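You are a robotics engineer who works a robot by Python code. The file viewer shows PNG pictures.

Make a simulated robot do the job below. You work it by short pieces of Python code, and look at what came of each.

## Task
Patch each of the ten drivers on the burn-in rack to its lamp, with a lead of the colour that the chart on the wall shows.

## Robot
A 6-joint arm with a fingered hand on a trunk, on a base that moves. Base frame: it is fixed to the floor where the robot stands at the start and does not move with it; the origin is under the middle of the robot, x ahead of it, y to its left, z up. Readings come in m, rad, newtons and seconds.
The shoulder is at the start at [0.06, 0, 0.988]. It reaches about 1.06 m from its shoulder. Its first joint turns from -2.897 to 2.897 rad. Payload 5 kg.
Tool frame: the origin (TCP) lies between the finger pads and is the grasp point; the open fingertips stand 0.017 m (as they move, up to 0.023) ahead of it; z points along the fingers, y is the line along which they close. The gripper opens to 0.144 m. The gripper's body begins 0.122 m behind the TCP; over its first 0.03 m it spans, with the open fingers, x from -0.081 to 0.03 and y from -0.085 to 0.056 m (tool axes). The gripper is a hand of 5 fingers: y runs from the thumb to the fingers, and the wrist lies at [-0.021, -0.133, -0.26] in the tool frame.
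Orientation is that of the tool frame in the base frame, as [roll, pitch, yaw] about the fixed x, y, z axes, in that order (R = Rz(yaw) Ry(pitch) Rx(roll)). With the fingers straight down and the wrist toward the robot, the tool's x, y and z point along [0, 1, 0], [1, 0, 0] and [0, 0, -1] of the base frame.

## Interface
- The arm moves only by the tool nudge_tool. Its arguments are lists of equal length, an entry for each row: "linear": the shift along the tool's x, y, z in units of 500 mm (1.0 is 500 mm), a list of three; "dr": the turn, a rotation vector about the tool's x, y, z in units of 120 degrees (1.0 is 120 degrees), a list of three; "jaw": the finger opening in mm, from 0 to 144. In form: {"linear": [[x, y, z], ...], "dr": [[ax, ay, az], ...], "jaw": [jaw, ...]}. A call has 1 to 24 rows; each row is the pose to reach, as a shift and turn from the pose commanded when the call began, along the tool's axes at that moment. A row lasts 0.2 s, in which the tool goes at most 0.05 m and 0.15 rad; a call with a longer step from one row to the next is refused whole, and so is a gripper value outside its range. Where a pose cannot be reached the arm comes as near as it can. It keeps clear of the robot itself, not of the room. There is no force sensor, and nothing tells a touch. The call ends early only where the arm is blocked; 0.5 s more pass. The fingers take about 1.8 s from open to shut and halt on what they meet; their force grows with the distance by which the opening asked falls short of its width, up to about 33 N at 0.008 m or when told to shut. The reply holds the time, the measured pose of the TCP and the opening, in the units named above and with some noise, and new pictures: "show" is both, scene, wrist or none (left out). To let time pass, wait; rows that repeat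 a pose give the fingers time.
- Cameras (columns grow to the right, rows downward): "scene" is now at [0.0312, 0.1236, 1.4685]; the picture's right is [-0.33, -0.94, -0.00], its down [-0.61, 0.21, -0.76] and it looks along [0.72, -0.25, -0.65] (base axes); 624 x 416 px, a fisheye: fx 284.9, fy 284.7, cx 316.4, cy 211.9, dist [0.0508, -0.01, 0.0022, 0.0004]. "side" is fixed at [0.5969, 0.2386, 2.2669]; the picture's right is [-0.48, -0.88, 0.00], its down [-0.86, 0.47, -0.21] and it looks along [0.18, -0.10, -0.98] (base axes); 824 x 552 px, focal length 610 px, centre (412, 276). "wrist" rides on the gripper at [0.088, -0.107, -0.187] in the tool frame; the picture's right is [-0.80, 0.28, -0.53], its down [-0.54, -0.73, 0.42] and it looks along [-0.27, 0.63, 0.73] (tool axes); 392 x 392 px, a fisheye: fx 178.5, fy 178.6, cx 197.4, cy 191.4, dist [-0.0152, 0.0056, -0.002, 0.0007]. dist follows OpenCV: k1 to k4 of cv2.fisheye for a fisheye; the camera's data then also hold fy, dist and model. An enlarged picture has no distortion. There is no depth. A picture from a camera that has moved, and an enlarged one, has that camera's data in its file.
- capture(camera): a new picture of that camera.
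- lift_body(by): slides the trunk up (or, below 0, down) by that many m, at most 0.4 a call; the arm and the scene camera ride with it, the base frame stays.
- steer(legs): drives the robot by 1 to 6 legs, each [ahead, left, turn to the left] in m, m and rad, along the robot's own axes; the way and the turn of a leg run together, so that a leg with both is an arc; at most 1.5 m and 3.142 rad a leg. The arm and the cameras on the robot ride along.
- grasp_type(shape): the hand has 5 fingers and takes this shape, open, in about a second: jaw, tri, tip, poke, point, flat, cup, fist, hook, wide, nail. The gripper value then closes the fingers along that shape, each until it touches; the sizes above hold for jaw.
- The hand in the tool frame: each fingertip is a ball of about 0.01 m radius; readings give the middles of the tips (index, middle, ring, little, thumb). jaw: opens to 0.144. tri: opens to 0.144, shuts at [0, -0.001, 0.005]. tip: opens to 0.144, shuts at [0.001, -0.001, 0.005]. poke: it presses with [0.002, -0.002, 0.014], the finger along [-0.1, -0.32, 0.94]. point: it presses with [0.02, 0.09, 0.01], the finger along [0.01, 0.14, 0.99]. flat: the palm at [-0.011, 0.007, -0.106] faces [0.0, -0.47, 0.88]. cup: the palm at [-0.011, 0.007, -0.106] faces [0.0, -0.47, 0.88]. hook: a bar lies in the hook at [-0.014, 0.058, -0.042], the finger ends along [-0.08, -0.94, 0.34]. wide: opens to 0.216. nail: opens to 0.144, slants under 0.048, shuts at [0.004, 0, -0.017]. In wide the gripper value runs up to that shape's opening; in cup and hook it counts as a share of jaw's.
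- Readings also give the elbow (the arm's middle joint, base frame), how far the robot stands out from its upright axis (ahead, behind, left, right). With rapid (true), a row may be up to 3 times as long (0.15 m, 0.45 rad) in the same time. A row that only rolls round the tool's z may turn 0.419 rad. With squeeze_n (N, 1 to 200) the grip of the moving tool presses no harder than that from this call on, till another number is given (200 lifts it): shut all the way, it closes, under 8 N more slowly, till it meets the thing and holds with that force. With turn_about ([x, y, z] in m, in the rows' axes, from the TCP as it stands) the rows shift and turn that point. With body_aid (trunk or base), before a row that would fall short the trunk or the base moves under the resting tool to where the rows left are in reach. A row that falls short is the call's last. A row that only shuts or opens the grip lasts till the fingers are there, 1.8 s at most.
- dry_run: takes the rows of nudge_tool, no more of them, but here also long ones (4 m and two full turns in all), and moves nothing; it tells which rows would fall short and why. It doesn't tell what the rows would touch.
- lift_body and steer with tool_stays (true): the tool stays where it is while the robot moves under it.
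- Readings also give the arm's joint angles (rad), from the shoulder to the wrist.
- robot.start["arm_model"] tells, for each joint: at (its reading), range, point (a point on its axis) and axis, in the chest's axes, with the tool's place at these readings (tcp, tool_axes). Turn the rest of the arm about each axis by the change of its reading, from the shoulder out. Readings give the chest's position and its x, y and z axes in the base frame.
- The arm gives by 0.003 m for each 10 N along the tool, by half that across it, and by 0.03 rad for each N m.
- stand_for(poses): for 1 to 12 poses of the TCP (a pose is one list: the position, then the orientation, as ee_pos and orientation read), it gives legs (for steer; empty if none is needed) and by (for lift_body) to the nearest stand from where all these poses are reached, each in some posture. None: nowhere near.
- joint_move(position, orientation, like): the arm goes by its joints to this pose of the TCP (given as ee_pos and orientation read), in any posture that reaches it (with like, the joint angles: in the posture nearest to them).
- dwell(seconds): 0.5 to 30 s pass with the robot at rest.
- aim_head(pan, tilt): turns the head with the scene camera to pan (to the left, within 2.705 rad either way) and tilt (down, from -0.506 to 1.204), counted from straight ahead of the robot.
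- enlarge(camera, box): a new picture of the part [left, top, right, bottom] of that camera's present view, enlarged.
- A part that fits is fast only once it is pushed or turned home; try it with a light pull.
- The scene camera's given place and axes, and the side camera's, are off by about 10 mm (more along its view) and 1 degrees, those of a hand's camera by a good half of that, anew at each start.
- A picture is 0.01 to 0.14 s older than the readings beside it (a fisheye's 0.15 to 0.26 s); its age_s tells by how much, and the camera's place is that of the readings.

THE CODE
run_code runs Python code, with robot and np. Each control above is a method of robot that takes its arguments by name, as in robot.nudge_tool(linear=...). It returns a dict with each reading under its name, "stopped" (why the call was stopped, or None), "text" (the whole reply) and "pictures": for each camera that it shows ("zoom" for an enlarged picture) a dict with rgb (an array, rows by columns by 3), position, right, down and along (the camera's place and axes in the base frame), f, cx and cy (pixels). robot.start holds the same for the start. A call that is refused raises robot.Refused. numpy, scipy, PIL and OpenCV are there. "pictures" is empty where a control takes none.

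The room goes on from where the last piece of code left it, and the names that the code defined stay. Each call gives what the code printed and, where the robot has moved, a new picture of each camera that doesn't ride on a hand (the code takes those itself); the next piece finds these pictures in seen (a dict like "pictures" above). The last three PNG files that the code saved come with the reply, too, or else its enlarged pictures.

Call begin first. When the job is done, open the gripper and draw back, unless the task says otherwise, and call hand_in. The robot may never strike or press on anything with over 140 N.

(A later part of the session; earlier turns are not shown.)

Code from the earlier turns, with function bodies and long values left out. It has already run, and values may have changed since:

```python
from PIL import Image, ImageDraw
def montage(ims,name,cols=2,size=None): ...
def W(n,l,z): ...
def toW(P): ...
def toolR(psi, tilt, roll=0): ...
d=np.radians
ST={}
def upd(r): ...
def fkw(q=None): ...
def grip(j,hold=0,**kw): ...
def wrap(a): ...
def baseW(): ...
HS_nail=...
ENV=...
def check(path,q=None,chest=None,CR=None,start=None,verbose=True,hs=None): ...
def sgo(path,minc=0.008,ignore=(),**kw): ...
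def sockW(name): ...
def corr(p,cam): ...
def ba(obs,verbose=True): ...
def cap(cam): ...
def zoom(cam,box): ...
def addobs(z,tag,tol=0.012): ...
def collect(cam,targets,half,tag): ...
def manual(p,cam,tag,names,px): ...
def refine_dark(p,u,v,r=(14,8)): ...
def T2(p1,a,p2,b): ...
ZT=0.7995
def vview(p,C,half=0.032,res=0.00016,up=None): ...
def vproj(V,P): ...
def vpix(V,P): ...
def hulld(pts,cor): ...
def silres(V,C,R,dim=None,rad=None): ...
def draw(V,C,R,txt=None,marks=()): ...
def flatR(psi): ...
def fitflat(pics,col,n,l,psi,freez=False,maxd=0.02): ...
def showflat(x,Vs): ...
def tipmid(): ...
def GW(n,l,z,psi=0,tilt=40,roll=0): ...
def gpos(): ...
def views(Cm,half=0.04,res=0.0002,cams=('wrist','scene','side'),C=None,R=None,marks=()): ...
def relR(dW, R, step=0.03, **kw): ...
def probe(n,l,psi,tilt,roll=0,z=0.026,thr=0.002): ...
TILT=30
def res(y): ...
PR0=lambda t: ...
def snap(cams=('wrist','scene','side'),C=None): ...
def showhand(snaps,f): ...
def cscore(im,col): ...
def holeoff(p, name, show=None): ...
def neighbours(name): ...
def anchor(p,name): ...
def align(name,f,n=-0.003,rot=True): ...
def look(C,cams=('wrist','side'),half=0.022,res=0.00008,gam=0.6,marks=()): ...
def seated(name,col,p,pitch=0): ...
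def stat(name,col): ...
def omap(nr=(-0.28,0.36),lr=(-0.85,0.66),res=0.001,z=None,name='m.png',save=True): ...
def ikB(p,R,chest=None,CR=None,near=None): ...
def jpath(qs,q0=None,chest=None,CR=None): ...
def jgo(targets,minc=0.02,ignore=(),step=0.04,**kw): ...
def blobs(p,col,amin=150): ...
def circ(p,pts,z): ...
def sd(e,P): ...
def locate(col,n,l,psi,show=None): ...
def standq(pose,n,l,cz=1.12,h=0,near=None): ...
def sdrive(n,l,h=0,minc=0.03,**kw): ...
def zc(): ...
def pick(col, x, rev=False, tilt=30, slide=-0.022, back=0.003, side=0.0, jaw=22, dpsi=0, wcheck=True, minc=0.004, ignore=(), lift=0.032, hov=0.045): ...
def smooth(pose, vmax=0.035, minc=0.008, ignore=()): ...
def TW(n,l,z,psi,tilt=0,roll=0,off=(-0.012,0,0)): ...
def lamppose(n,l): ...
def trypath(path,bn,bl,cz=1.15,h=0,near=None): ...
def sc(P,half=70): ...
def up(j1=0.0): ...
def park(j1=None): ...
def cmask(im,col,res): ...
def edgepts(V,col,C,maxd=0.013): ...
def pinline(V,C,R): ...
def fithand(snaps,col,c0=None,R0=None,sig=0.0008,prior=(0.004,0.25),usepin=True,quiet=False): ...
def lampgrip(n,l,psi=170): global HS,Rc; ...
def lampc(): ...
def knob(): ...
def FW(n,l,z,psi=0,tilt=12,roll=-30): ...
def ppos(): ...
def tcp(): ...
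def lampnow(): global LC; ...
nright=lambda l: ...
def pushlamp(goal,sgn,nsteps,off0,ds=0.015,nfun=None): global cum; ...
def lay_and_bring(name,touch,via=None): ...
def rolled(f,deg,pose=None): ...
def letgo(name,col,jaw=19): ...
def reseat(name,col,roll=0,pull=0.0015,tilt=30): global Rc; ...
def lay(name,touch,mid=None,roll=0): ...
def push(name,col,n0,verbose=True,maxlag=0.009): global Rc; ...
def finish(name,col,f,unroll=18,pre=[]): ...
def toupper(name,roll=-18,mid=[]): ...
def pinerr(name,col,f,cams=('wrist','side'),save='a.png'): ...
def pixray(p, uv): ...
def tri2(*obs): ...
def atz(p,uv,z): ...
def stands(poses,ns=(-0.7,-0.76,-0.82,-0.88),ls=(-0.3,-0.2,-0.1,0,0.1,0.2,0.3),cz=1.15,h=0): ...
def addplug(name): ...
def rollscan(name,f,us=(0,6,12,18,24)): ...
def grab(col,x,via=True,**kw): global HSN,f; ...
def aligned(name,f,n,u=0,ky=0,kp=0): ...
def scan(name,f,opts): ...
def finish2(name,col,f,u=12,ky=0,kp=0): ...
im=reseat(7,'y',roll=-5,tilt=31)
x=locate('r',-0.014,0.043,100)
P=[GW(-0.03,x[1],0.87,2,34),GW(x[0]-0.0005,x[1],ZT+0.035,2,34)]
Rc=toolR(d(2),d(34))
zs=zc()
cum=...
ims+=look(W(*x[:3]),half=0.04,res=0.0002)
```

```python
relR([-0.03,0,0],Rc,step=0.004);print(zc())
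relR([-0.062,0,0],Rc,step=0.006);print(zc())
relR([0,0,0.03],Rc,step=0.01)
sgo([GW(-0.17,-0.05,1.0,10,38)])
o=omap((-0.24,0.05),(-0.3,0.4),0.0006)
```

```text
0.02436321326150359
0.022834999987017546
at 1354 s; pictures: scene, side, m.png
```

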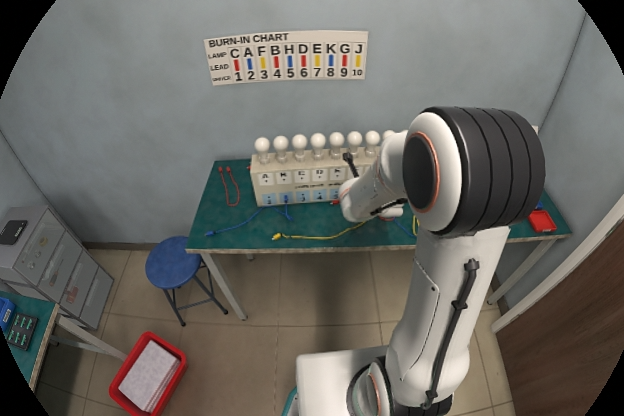

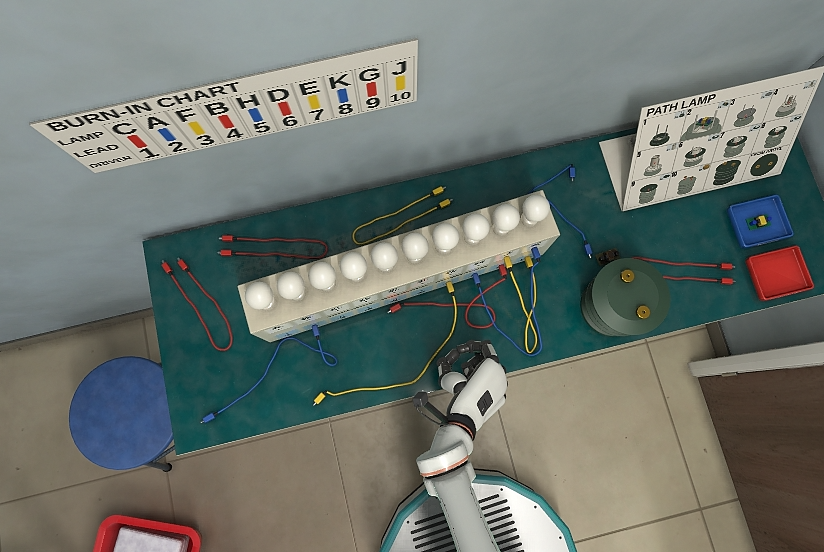

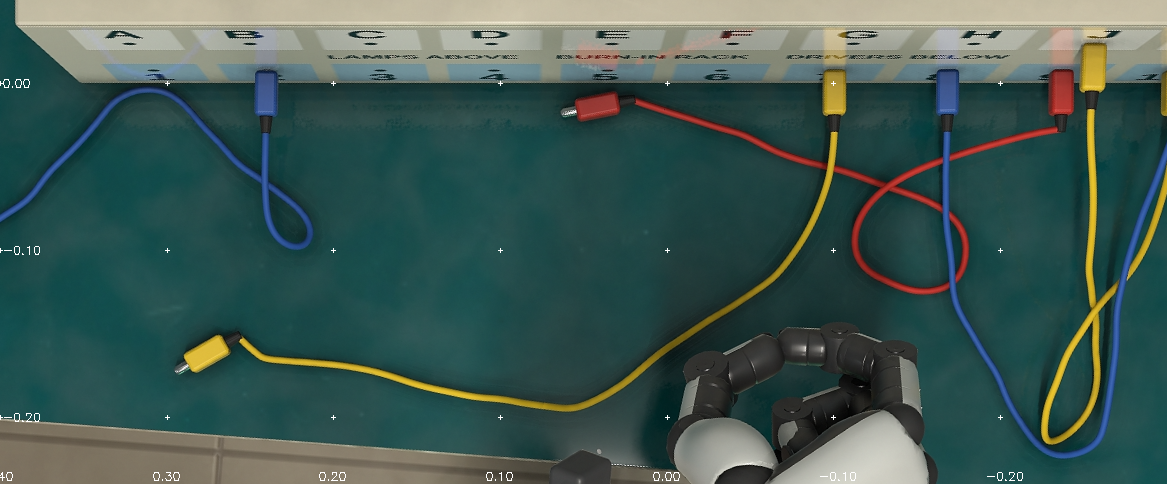

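```python
print(np.round(HS_nail,3))
upd(robot.grasp_type(shape='poke'));print(ST['tips'],ST['gap'])
p=cap('wrist');Image.fromarray(p['rgb']).resize((800,800)).save('a.png')
```

```text
[[ 0.004  0.017 -0.015  0.01 ]
 [ 0.006  0.042 -0.035  0.012]
 [ 0.01   0.055 -0.065  0.013]
 [ 0.015  0.045 -0.1    0.017]
 [ 0.003 -0.017 -0.018  0.01 ]
 [ 0.008 -0.045 -0.035  0.013]
 [ 0.012 -0.058 -0.07   0.017]
 [ 0.01  -0.05  -0.11   0.025]
 [ 0.    -0.055 -0.145  0.03 ]
 [-0.013 -0.006 -0.066  0.011]
 [-0.013  0.025 -0.055  0.012]
 [-0.013  0.045 -0.08   0.014]
 [-0.036 -0.01  -0.08   0.011]
 [-0.04   0.02  -0.06   0.012]
 [-0.04   0.04  -0.085  0.014]
 [-0.052 -0.012 -0.088  0.011]
 [-0.064  0.015 -0.07   0.012]
 [-0.066  0.03  -0.095  0.015]
 [ 0.005  0.02  -0.135  0.028]
 [-0.025  0.02  -0.135  0.03 ]
 [-0.055  0.01  -0.135  0.028]
 [ 0.    -0.03  -0.17   0.034]
 [-0.045 -0.03  -0.17   0.037]
 [-0.02  -0.075 -0.2    0.045]
 [-0.021 -0.11  -0.235  0.045]
 [ 0.093 -0.118 -0.2    0.028]
 [ 0.05  -0.12  -0.22   0.015]]
[[ 0.0032  0.0083  0.007 ]
 [-0.0126 -0.0063 -0.0592]
 [-0.0358 -0.01   -0.0744]
 [-0.0552 -0.0129 -0.0814]
 [ 0.0148 -0.0013 -0.055 ]] 0.0
at 1356 s; pictures: scene, side, a.png
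```

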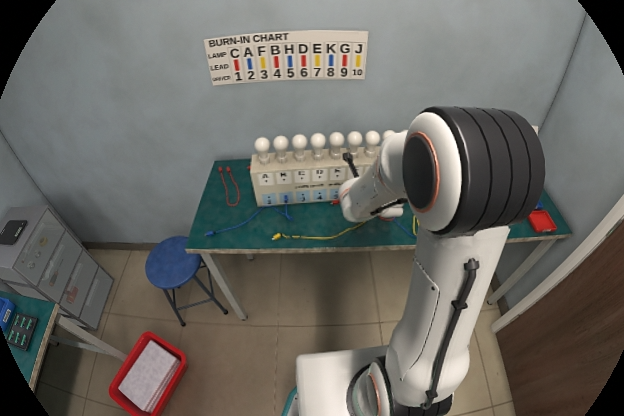

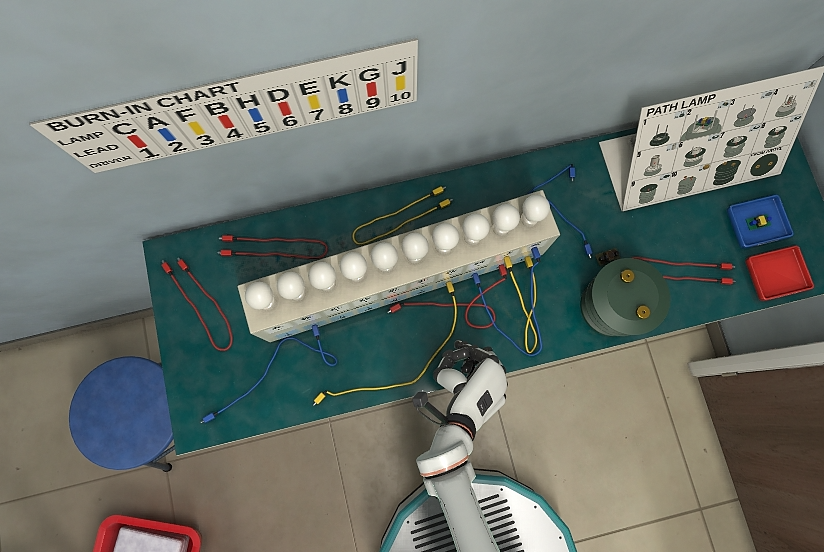

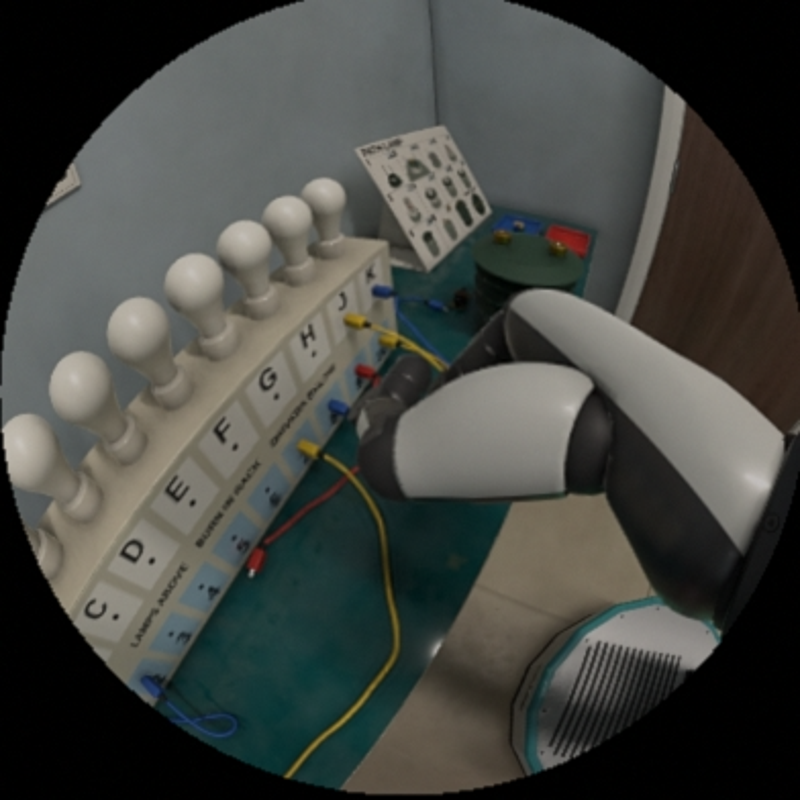

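```python
HS_poke=HS_nail.copy()
HS_poke[:7]=[[0.0032,0.0083,0.007,0.01],[0.005,0.022,-0.02,0.012],[0.009,0.04,-0.055,0.013],[0.015,0.04,-0.1,0.017],[0.015,-0.001,-0.055,0.011],[0.015,-0.03,-0.06,0.013],[0.012,-0.055,-0.085,0.017]]
HS=HS_poke;PK=np.array([0.0032,0.0083,0.007])
def KW(n,l,z,psi=0,tilt=35,roll=0):
    R=toolR(d(psi),d(tilt),d(roll));return (W(n,l,z)-R@PK,R)
def kpos(): return (toW(ST['p']+ST['R']@PK)+toW(fkw()[0]+fkw()[1]@PK))/2
def touchdown(Rc,zmin,lagmax=0.0012,dz=0.002):
    zs=kpos()[2];cum=0
    for k in range(12):
        relR([0,0,-dz],Rc);cum+=dz;lag=kpos()[2]-(zs-cum)
        if lag>lagmax or kpos()[2]-ZT<zmin: break
    print('touch z',round(kpos()[2]-ZT,4),'lag',round(lag,4))
x=locate('r',-0.014,0.043,100);print(x)
P=[KW(-0.06,x[1],0.92,0,36),KW(-0.03,x[1],0.86,0,36),KW(-0.0125,x[1],ZT+0.031,0,36)]
check(P);sgo(P,step=0.015,minc=0.001);Rc=toolR(0,d(36))
ims=look(W(*x[:3]),cams=('side',),half=0.04,res=0.0002)
touchdown(Rc,0.02)
ims+=look(W(*x[:3]),cams=('side',),half=0.04,res=0.0002)
for k in range(2):
    relR([-0.01,0,0],Rc,step=0.003);print(kpos()-[0,0,ZT]);ims+=look(W(*x[:3]),cams=('side',),half=0.04,res=0.0002)
montage(ims,'a.png',cols=4)
```

```text
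[ -0.014    0.0418   0.806  101.1735   0.2625]
ik True jump 0.1 lim [2.59 1.15 0.28 0.78 1.91 2.74] j6 -0.66 {'table': (0.021, 'h0'), 'rack': (0.003, 'h0')}
touch z 0.0299 lag 0.0014
[-0.0211  0.0414  0.0294]
[-0.0316  0.0422  0.0294]
at 1363 s; pictures: scene, side, a.png
```

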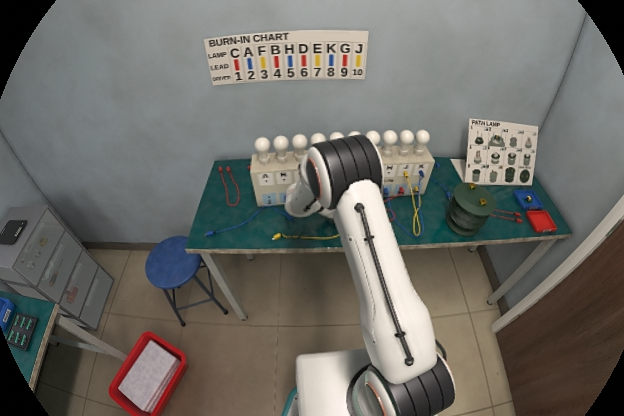

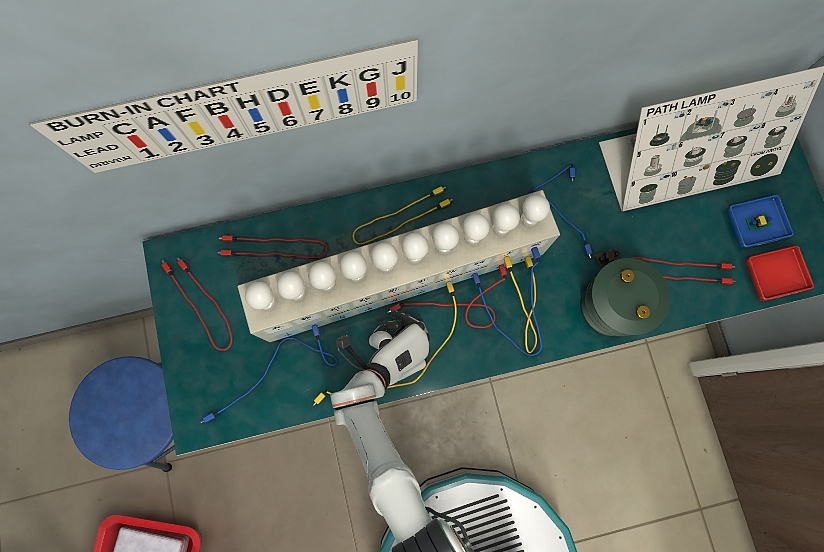

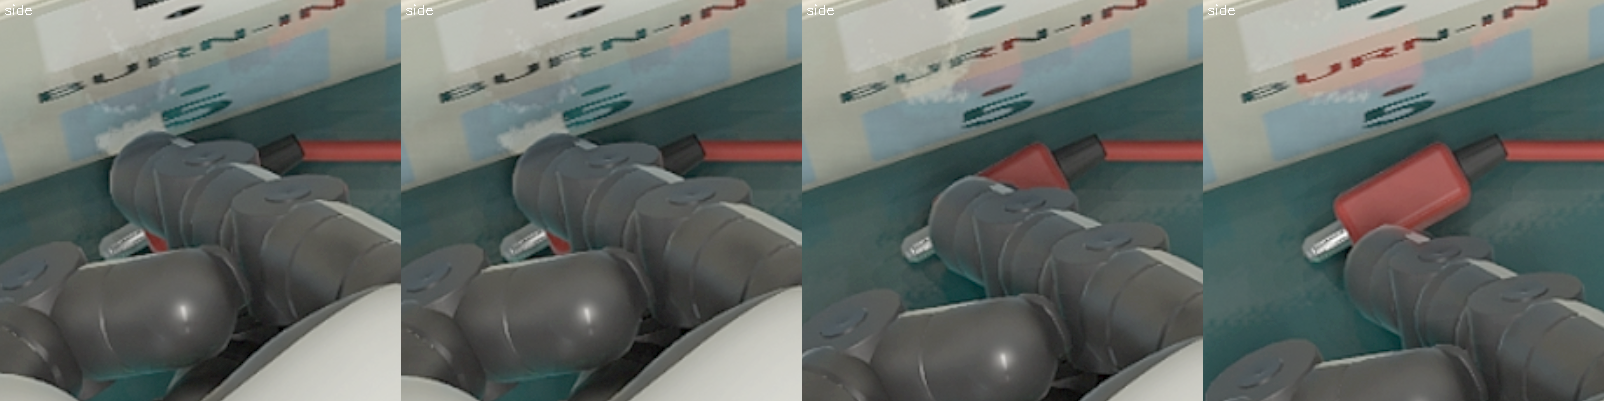

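```python
sgo([KW(-0.0122,x[1]-0.001,ZT+0.031,0,36)],step=0.01,minc=0.001)
z0=np.mean([kpos()[2],kpos()[2]])-ZT;print(z0)
relR([0,0,0.025-z0],Rc,step=0.003);print(kpos()-[0,0,ZT])
relR([0,0,-0.002],Rc);print(kpos()-[0,0,ZT])
relR([0,0,-0.002],Rc);print(kpos()-[0,0,ZT])
ims=look(W(*x[:3]),cams=('side',),half=0.04,res=0.0002)
for k in range(3):
    relR([-0.008,0,0],Rc,step=0.003);print(kpos()-[0,0,ZT]);ims+=look(W(*x[:3]),cams=('side',),half=0.04,res=0.0002)
montage(ims,'a.png',cols=4)
```

```text
0.030053566040836976
[-0.013   0.0414  0.0251]
[-0.012   0.0415  0.0241]
[-0.0119  0.0413  0.0243]
[-0.0201  0.0412  0.0241]
[-0.0286  0.041   0.0217]
[-0.0372  0.0418  0.0217]
at 1368 s; pictures: scene, side, a.png
```

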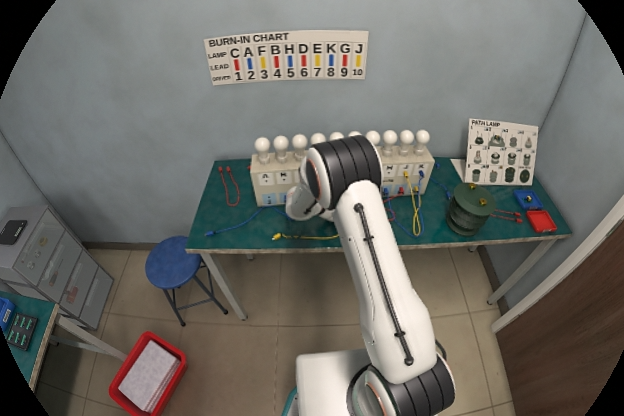

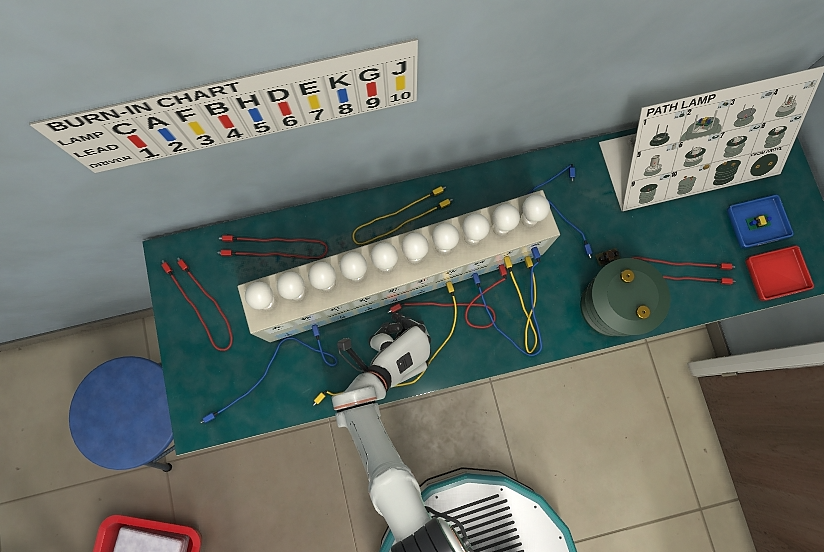

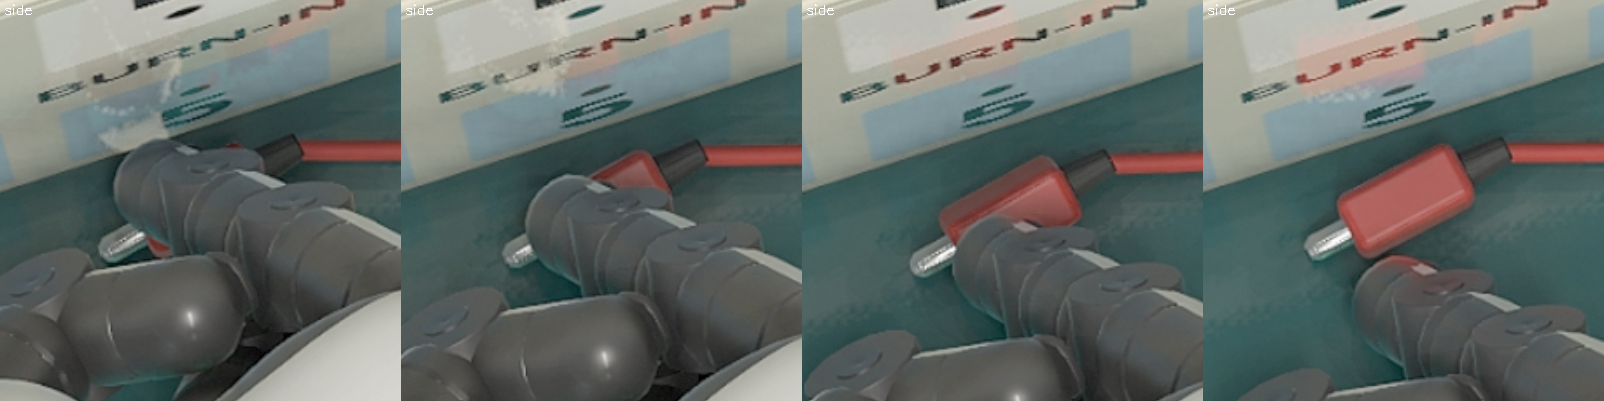

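```python
relR([0,0,0.015],Rc,step=0.01)
sgo([KW(-0.0122,-0.018,ZT+0.03,0,36)],step=0.012,minc=0.001)
z0=kpos()[2]-ZT;relR([0,0,0.0118-z0],Rc,step=0.004);print(kpos()-[0,0,ZT])
C=W(-0.035,0.02,ZT+0.006)
ims=look(C,cams=('side',),half=0.06,res=0.0003)
for k in range(3):
    relR([-0.014,0.003,0],Rc,step=0.004);print(kpos()-[0,0,ZT]);ims+=look(C,cams=('side',),half=0.06,res=0.0003)
montage(ims,'a.png',cols=4)
```

```text
[-0.012  -0.017   0.0122]
[-0.0258 -0.0137  0.0132]
[-0.0409 -0.0102  0.0124]
[-0.0537 -0.0084  0.0135]
at 1375 s; pictures: scene, side, a.png
```

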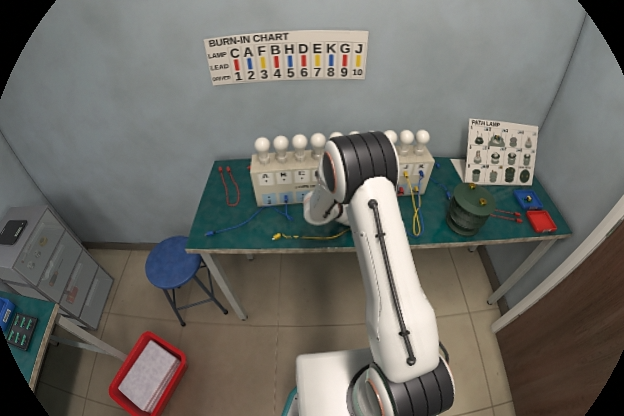

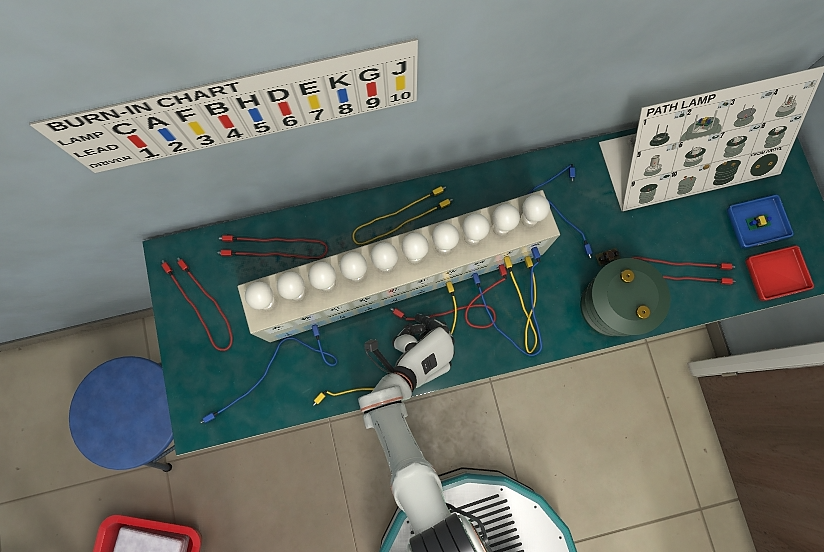

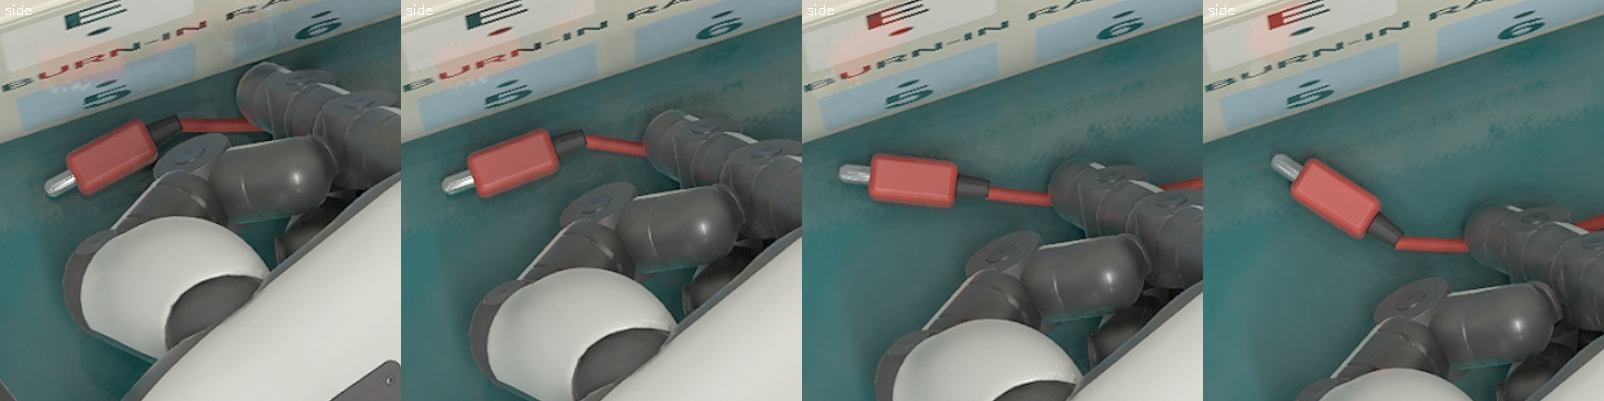

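```python
relR([-0.04,0.012,-0.0005],Rc,step=0.005);print(kpos()-[0,0,ZT])
relR([0.004,0,0.03],Rc,step=0.01)
sgo([GW(-0.17,-0.02,1.0,10,38)])
upd(robot.grasp_type(shape='nail'));HS=HS_nail;grip(22,squeeze_n=8)
o=omap((-0.24,0.05),(-0.3,0.4),0.0006)
```

```text
[-0.0943  0.0034  0.0124]
at 1384 s; pictures: scene, side, m.png
```

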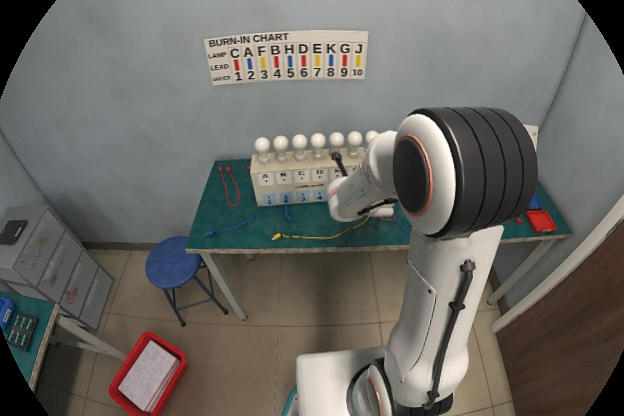

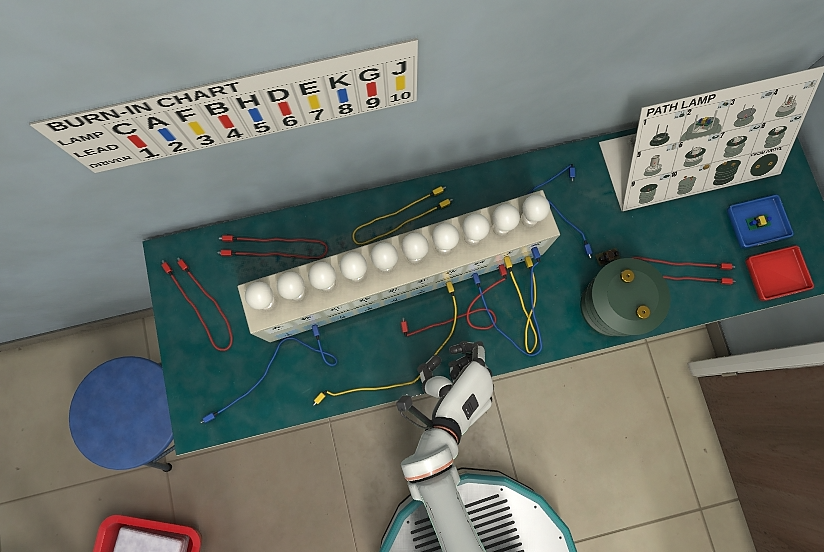

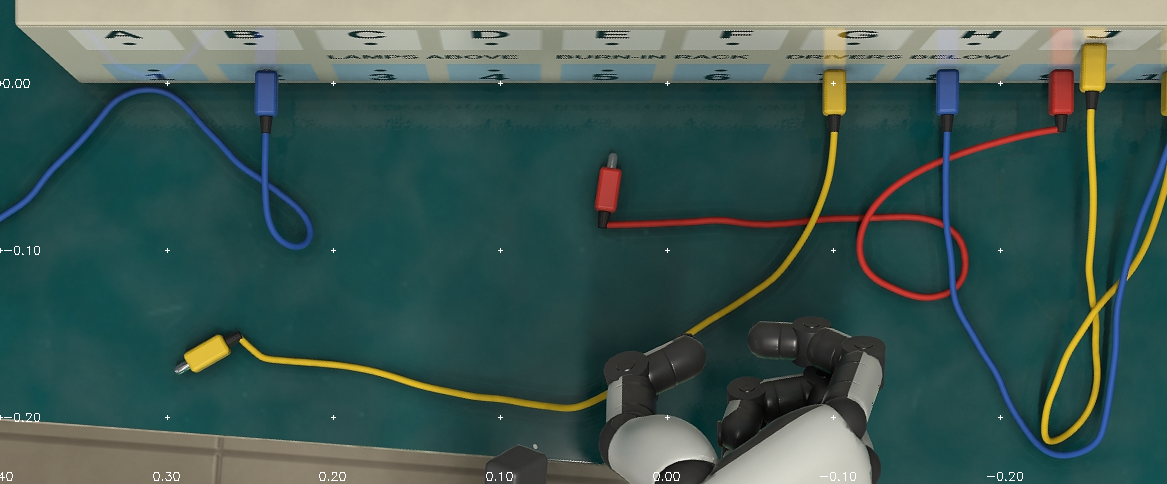

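```python
x=locate('r',-0.063,0.035,-8);print(x)
sgo([GW(-0.12,0.04,0.95,x[3],32)])
ims=pick('r',x,tilt=31,slide=0,back=0.004)
sn=snap(('wrist','side'));f=fithand(sn,'r');HSN=list(sn);ims+=showhand(sn,f)
montage(ims,'b.png',cols=3)
s=sockW('G')
sgo([GW(-0.09,0.02,0.92,0,32),GW(-0.09,s[1]+0.04,0.97,0,32),GW(-0.07,s[1],s[2]+0.015,0,TILT,-9),GW(-0.038,s[1],s[2]+0.003,0,TILT,-17)],step=0.015,minc=0.004)
grip(0,hold=1,squeeze_n=33)
f,tip,_=pinerr('G','r',f)
scan('G',f,[(8,0,0),(16,0,0)])
```

```text
[-0.0638  0.0355  0.806  -8.7113  0.1685]
wrist-side diff mm [-0.5 -1.8] 0.5 res 0.17
land 0.0142 down 0.0128 xy err [0.2 1.4] rot [ 0.002 -0.002 -0.002]
gap 0.012 0.008
in hand(2 views): ctr(a,left,up) [ 4.2  1.7 -1.7] roll,pitchdown,yawleft [-1.  -1.1  5. ] offs [1.1 0.2] pins [(0.3, 8.8), (-0.7, 7.3)]
in hand(2 views): ctr(a,left,up) [ 3.3  0.6 -3.9] roll,pitchdown,yawleft [ 0.4 -0.   4. ] offs [ 0.1 -0.1] pins [(0.0, 10.1), (0.2, 5.6)]
anchored tip rel. hole (n,l,z) mm [-11.7   1.7  -0.9] axis yaw/pitch-up deg [ 4.  -1.2]
(8, 0, 0) {'rack': (0.005, 'h5')}
(16, 0, 0) {'rack': (0.005, 'h5')}
at 1397 s; pictures: scene, side, b.png, a.png
```

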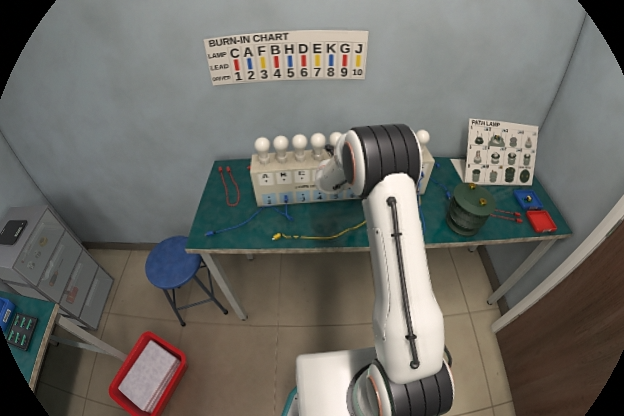

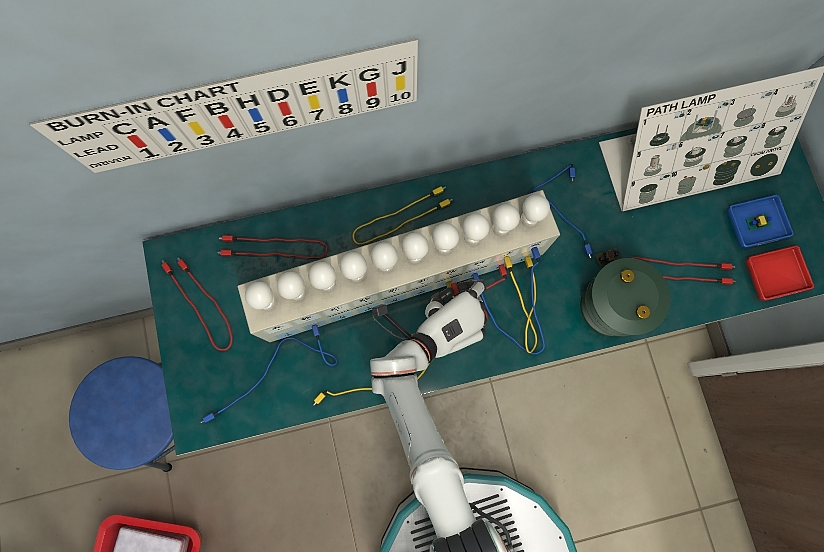

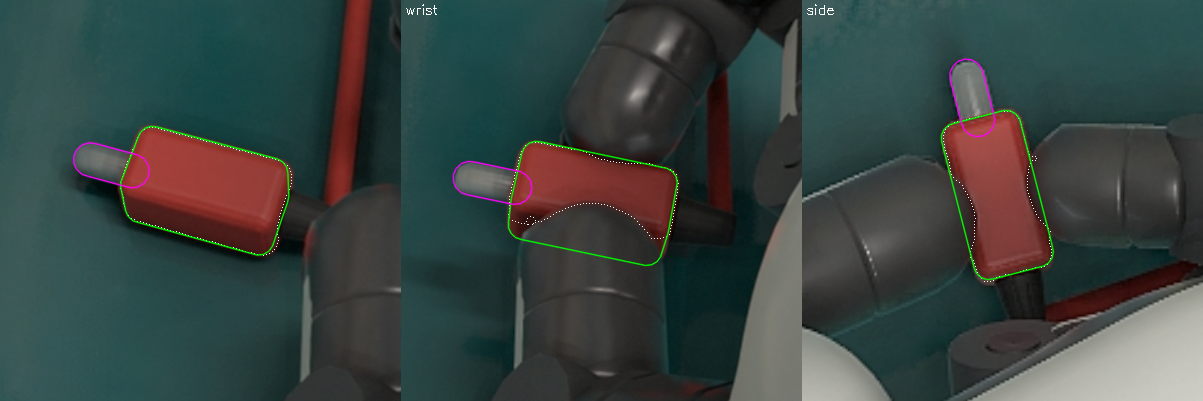

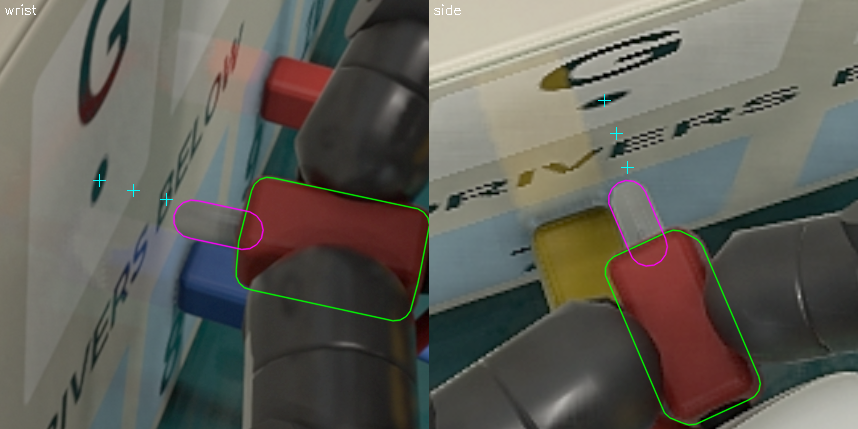

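```python
ok=finish2('G','r',f,14,0,0);print(ok)
```

```text
G cmd/lag/depth/yaw: 4.0/0.9/2.7/-0 6.5/1.9/3.4/-2 9.0/3.3/4.4/-2 11.5/5.5/5.4/-0 14.0/3.2/9.0/1 16.5/5.1/9.9/1 18.3/6.6/9.9/1 10.7/-0.7/10.0/-0 
G after release [ 9.8 -1.   8.9  0.2]
True
at 1410 s; pictures: scene, side, b.png
```

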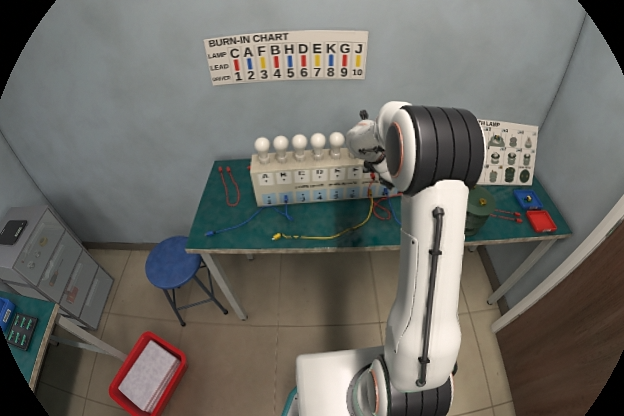

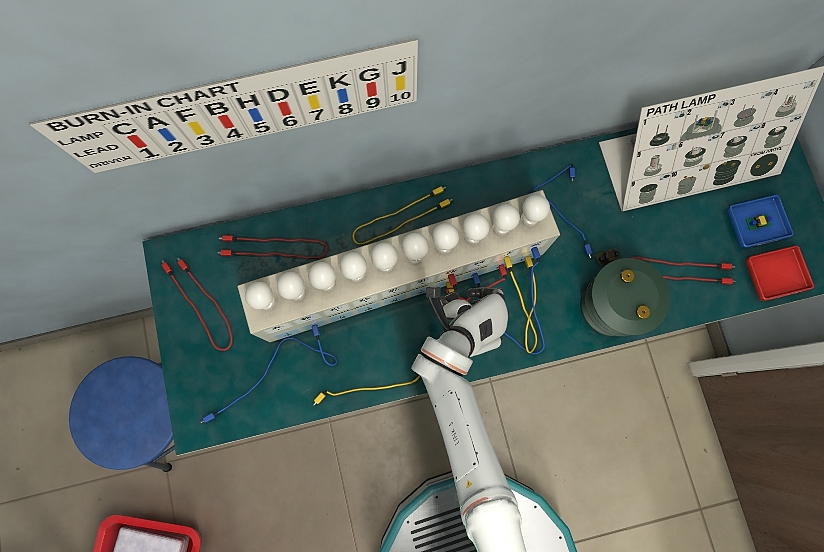

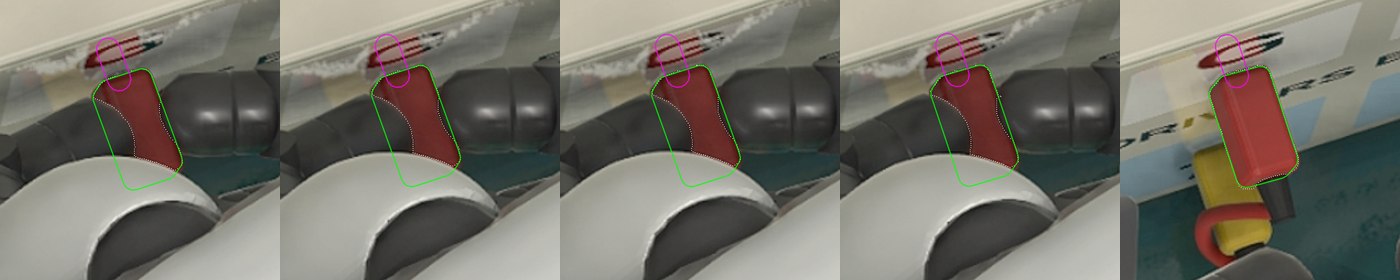

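```python
def finish2(name,col,f,u=12,ky=0,kp=0):
    sgo([aligned(name,f,-0.007,u,ky,kp)],step=0.006,minc=0.001)
    sgo([aligned(name,f,-0.003,0,ky,kp)],step=0.004,minc=0.001)
    ok,ims=push(name,col,-0.003)
    if ok: ims.append(letgo(name,col));addplug(name)
    montage(ims[-5:],'b.png',cols=5,size=280);return ok
sgo([GW(-0.12,-0.08,1.08,0,40)]);up(0)
show=[];xa=locate('r',0.256,0.542,15,show);xb=locate('r',0.25,0.503,15,show);print(xa,xb)
stands([GW(xa[0],xa[1],0.81,15,30),GW(0.1,0.5,1.3,0,55)],ns=(-0.58,-0.62,-0.66,-0.7),ls=(0.2,0.3,0.4,0.5,0.6))
o=omap((-0.26,0.36),(-0.36,0.66),0.0008)
```

```text
[ 0.2544  0.5431  0.806  17.7853  0.2783] [ 0.2491  0.5037  0.806  21.0044  0.2442]
-0.58  0.26   0.38   0.50   0.60   0.59 
-0.62 -1.00   0.40   0.50   0.60   0.63 
-0.66 -1.00  -1.00   0.47   0.59   0.66 
-0.7 -1.00  -1.00  -1.00   0.45   0.54 
       0.20   0.30   0.40   0.50   0.60
at 1416 s; pictures: scene, side, m.png
```

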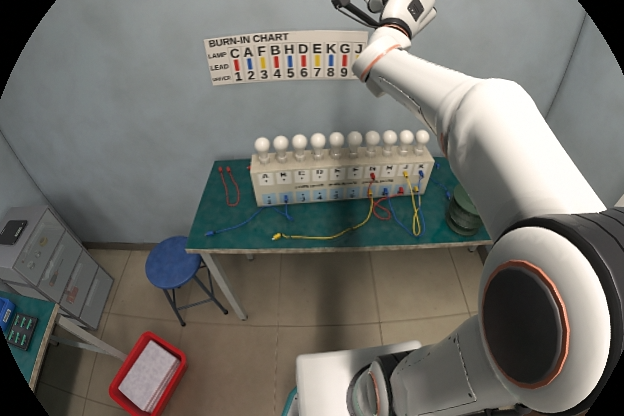

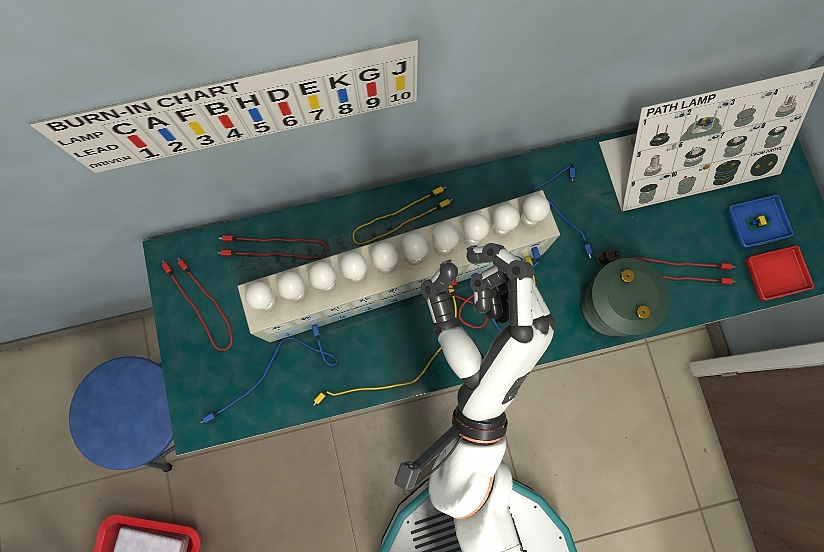

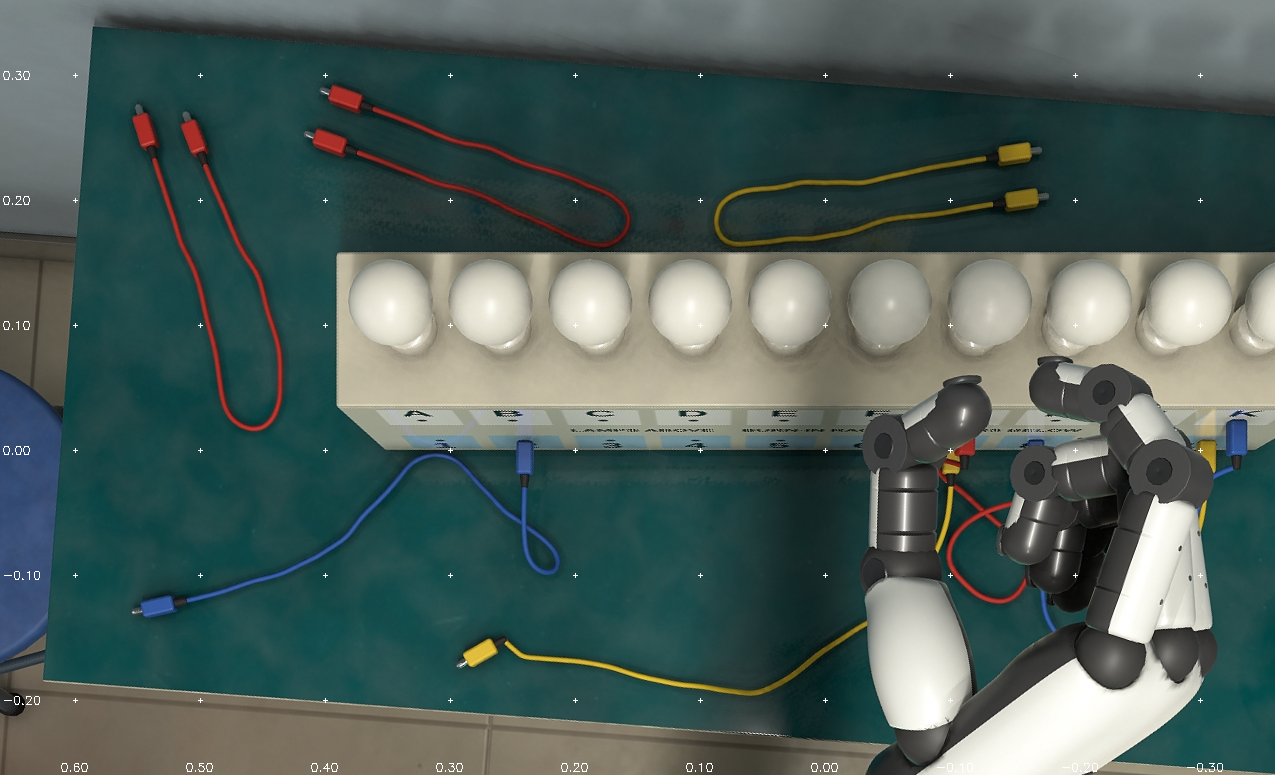

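```python
sdrive(-0.78,0.42);sdrive(-0.64,0.45);print(baseW())
jgo([GW(0.12,0.52,1.1,15,45),GW(xa[0]-0.04,xa[1]-0.01,0.95,xa[3],32)])
ims=pick('r',xa,tilt=30,slide=-0.022,back=0.004,side=0.002,jaw=21)
sn=snap(('wrist','side'));f=fithand(sn,'r');HSN=list(sn);ims+=showhand(sn,f)
montage(ims,'a.png',cols=3)
```

```text
[-0.6415  0.4464 -0.4514]
wrist-side diff mm [ 0.3 -1.4] -0.6 res 0.06
land 0.0198 down 0.0209 xy err [0.7 0.6] rot [-0.019  0.008 -0.015]
Traceback (most recent call last):
  File "code154", line 3, in <module>
    ims=pick('r',xa,tilt=30,slide=-0.022,back=0.004,side=0.002,jaw=21)
  File "code48", line 23, in pick
    relR([0,0,0.03],Rc,step=0.01);ims+=look(W(*x[:3]),half=0.04,res=0.0002);montage(ims,'a.png',cols=3);raise RuntimeError('tips did not reach the bench')
                                                                                                        ^^^^^^^^^^^^^^^^^^^^^^^^^^^^^^^^^^^^^^^^^^^^^^^^^^
RuntimeError: tips did not reach the bench
at 1433 s; pictures: scene, side, a.png
```

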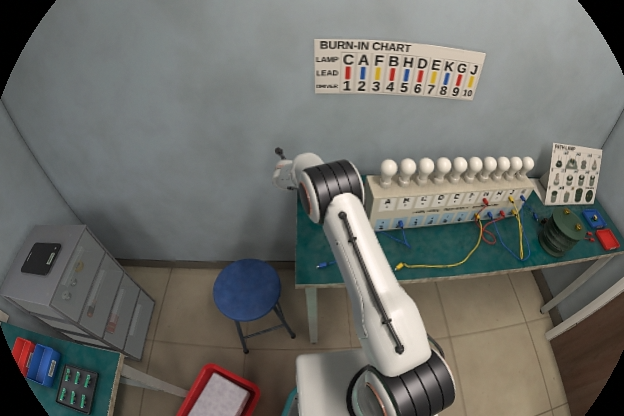

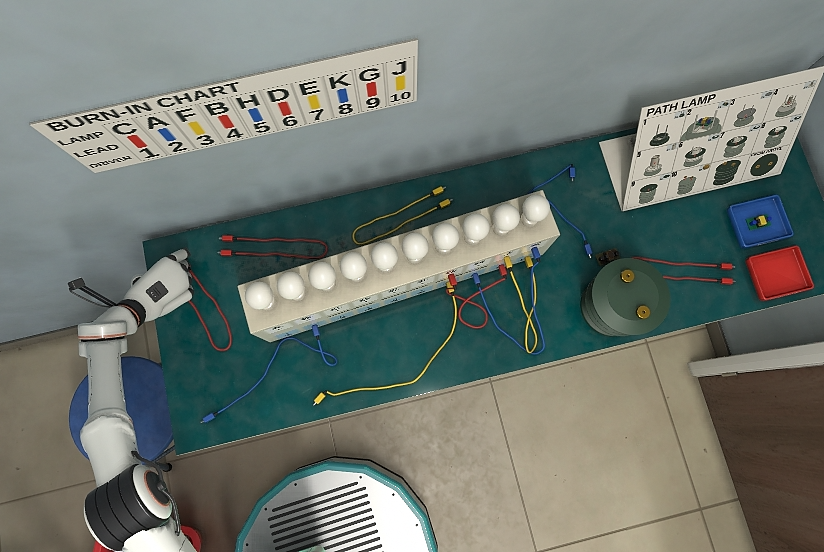

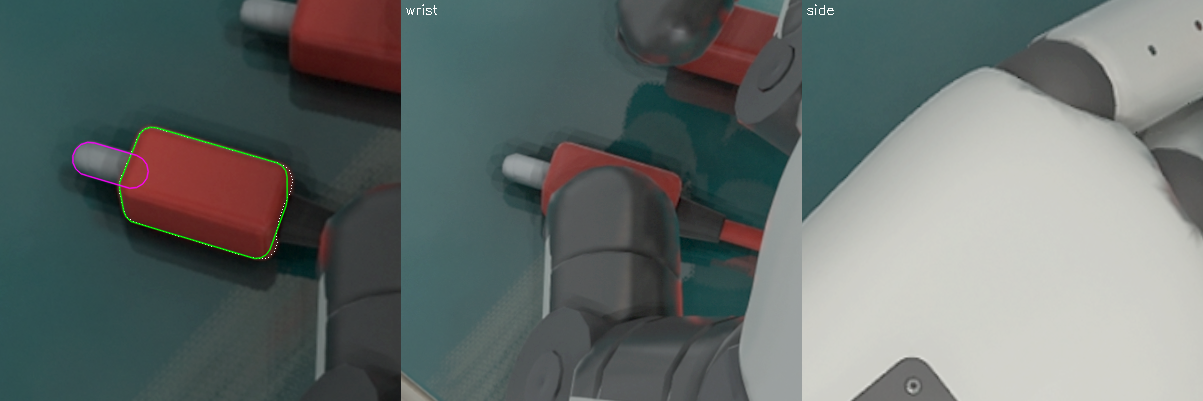

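```python
sgo([GW(0.18,0.54,0.93,18,32)],step=0.02)
upd(robot.grasp_type(shape='poke'));HS=HS_poke
sgo([KW(0.08,0.6,0.98,10,40)])
xa=locate('r',0.256,0.542,18);xb=locate('r',0.25,0.503,20);print(xa,xb)
o=omap((0.1,0.36),(0.3,0.62),0.0005)
```

```text
[ 0.2544  0.5431  0.806  18.0221  0.2752] [ 0.2521  0.4979  0.806  18.9665  0.3619]
at 1438 s; pictures: scene, side, m.png
```

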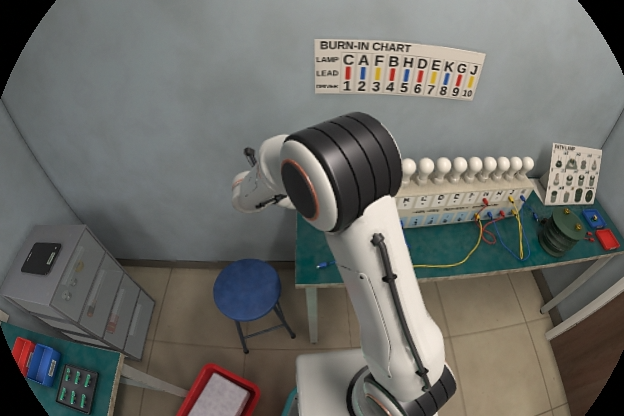

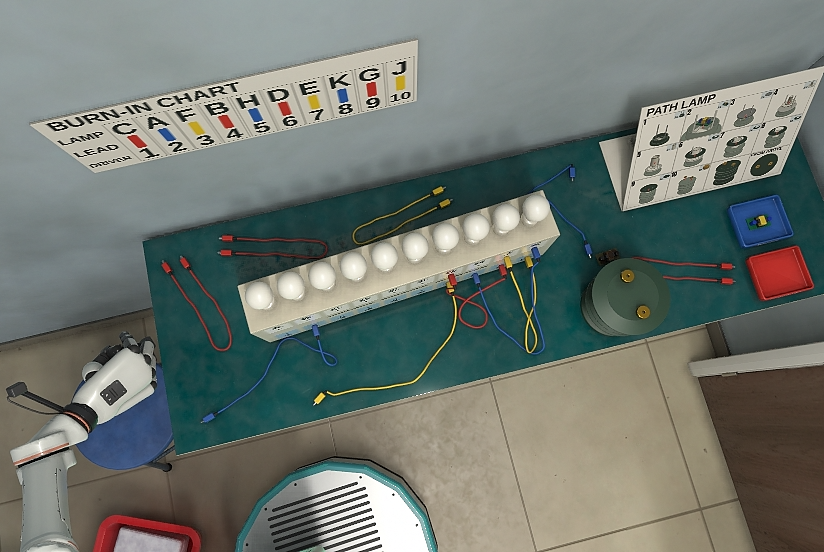

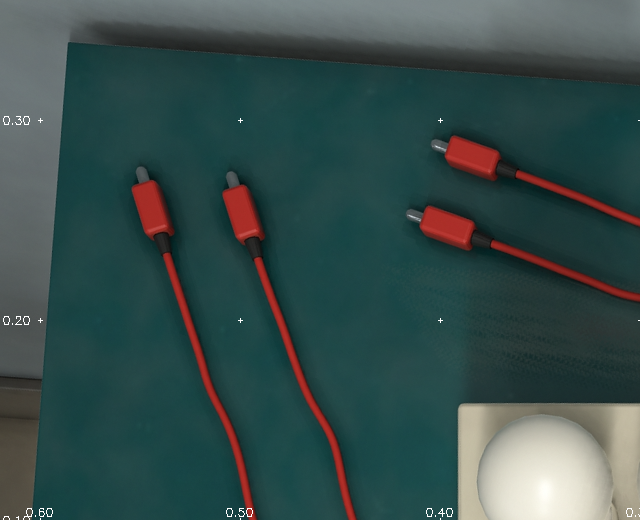

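```python
def sweep(pts,psi=0,tilt=30,roll=0,step=0.005,hov=0.035,minc=0.004,z=0.0125):
    global Rc
    Rc=toolR(d(psi),d(tilt),d(roll));pts=[np.array(p[:2],float) for p in pts]
    sgo([KW(*pts[0],ZT+0.08,psi,tilt,roll),KW(*pts[0],ZT+hov,psi,tilt,roll)],step=0.02,minc=minc,ignore=('table',))
    c=check([KW(*p,ZT+z,psi,tilt,roll) for p in pts],verbose=False);bad={k:v for k,v in c['worst'].items() if v[0]<(minc if k!='table' else 0)}
    if bad or not c['ok']: raise RuntimeError('sweep unsafe %s'%bad)
    k=kpos();relR([*(pts[0]-k[:2]),ZT+z-k[2]],Rc,step=0.006);k=kpos()
    if k[2]-ZT>z+0.003:
        relR([0,0,0.03],Rc,step=0.01);raise RuntimeError('finger did not reach the bench %s'%(k[2]-ZT))
    for a,b in zip(pts,pts[1:]): relR([*(b-a),0],Rc,step=step)
    print('sweep end',kpos()-[0,0,ZT]);e=(pts[-2]-pts[-1]);e=e/np.linalg.norm(e)*0.003
    relR([*e,0.04],Rc,step=0.012)
def lft(psi): return np.array([-np.sin(d(psi)),np.cos(d(psi))])
def fwd(psi): return np.array([np.cos(d(psi)),np.sin(d(psi))])
c=xb[:2]+0.021*lft(xb[3])-0.003*fwd(xb[3]);print(c)
sweep([c,c-0.028*lft(xb[3])],psi=10,tilt=25)
ya=locate('r',0.247,0.397,72);yb=locate('r',0.282,0.385,72);print(ya,yb)
c=(ya[:2]+yb[:2])/2-0.003*fwd(72)
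check([KW(*c,ZT+0.08,15,15),KW(*c,ZT+0.0125,15,15),KW(*(c+0.03*lft(72)),ZT+0.0125,15,15)])
```

```text
[0.2424 0.5168]
sweep end [0.2513 0.491  0.0129]
[ 0.2453  0.3954  0.806  70.44    0.2042] [ 0.2802  0.383   0.806  70.487   0.2267]
ik True jump 0.19 lim [2.62 0.86 0.88 0.23 1.83 2.05] j6 -0.92 {'table': (0.003, 'h0'), 'rack': (0.009, 'h20')}
at 1446 s; pictures: scene, side, 1931_zoom.png, 1933_zoom.png
```

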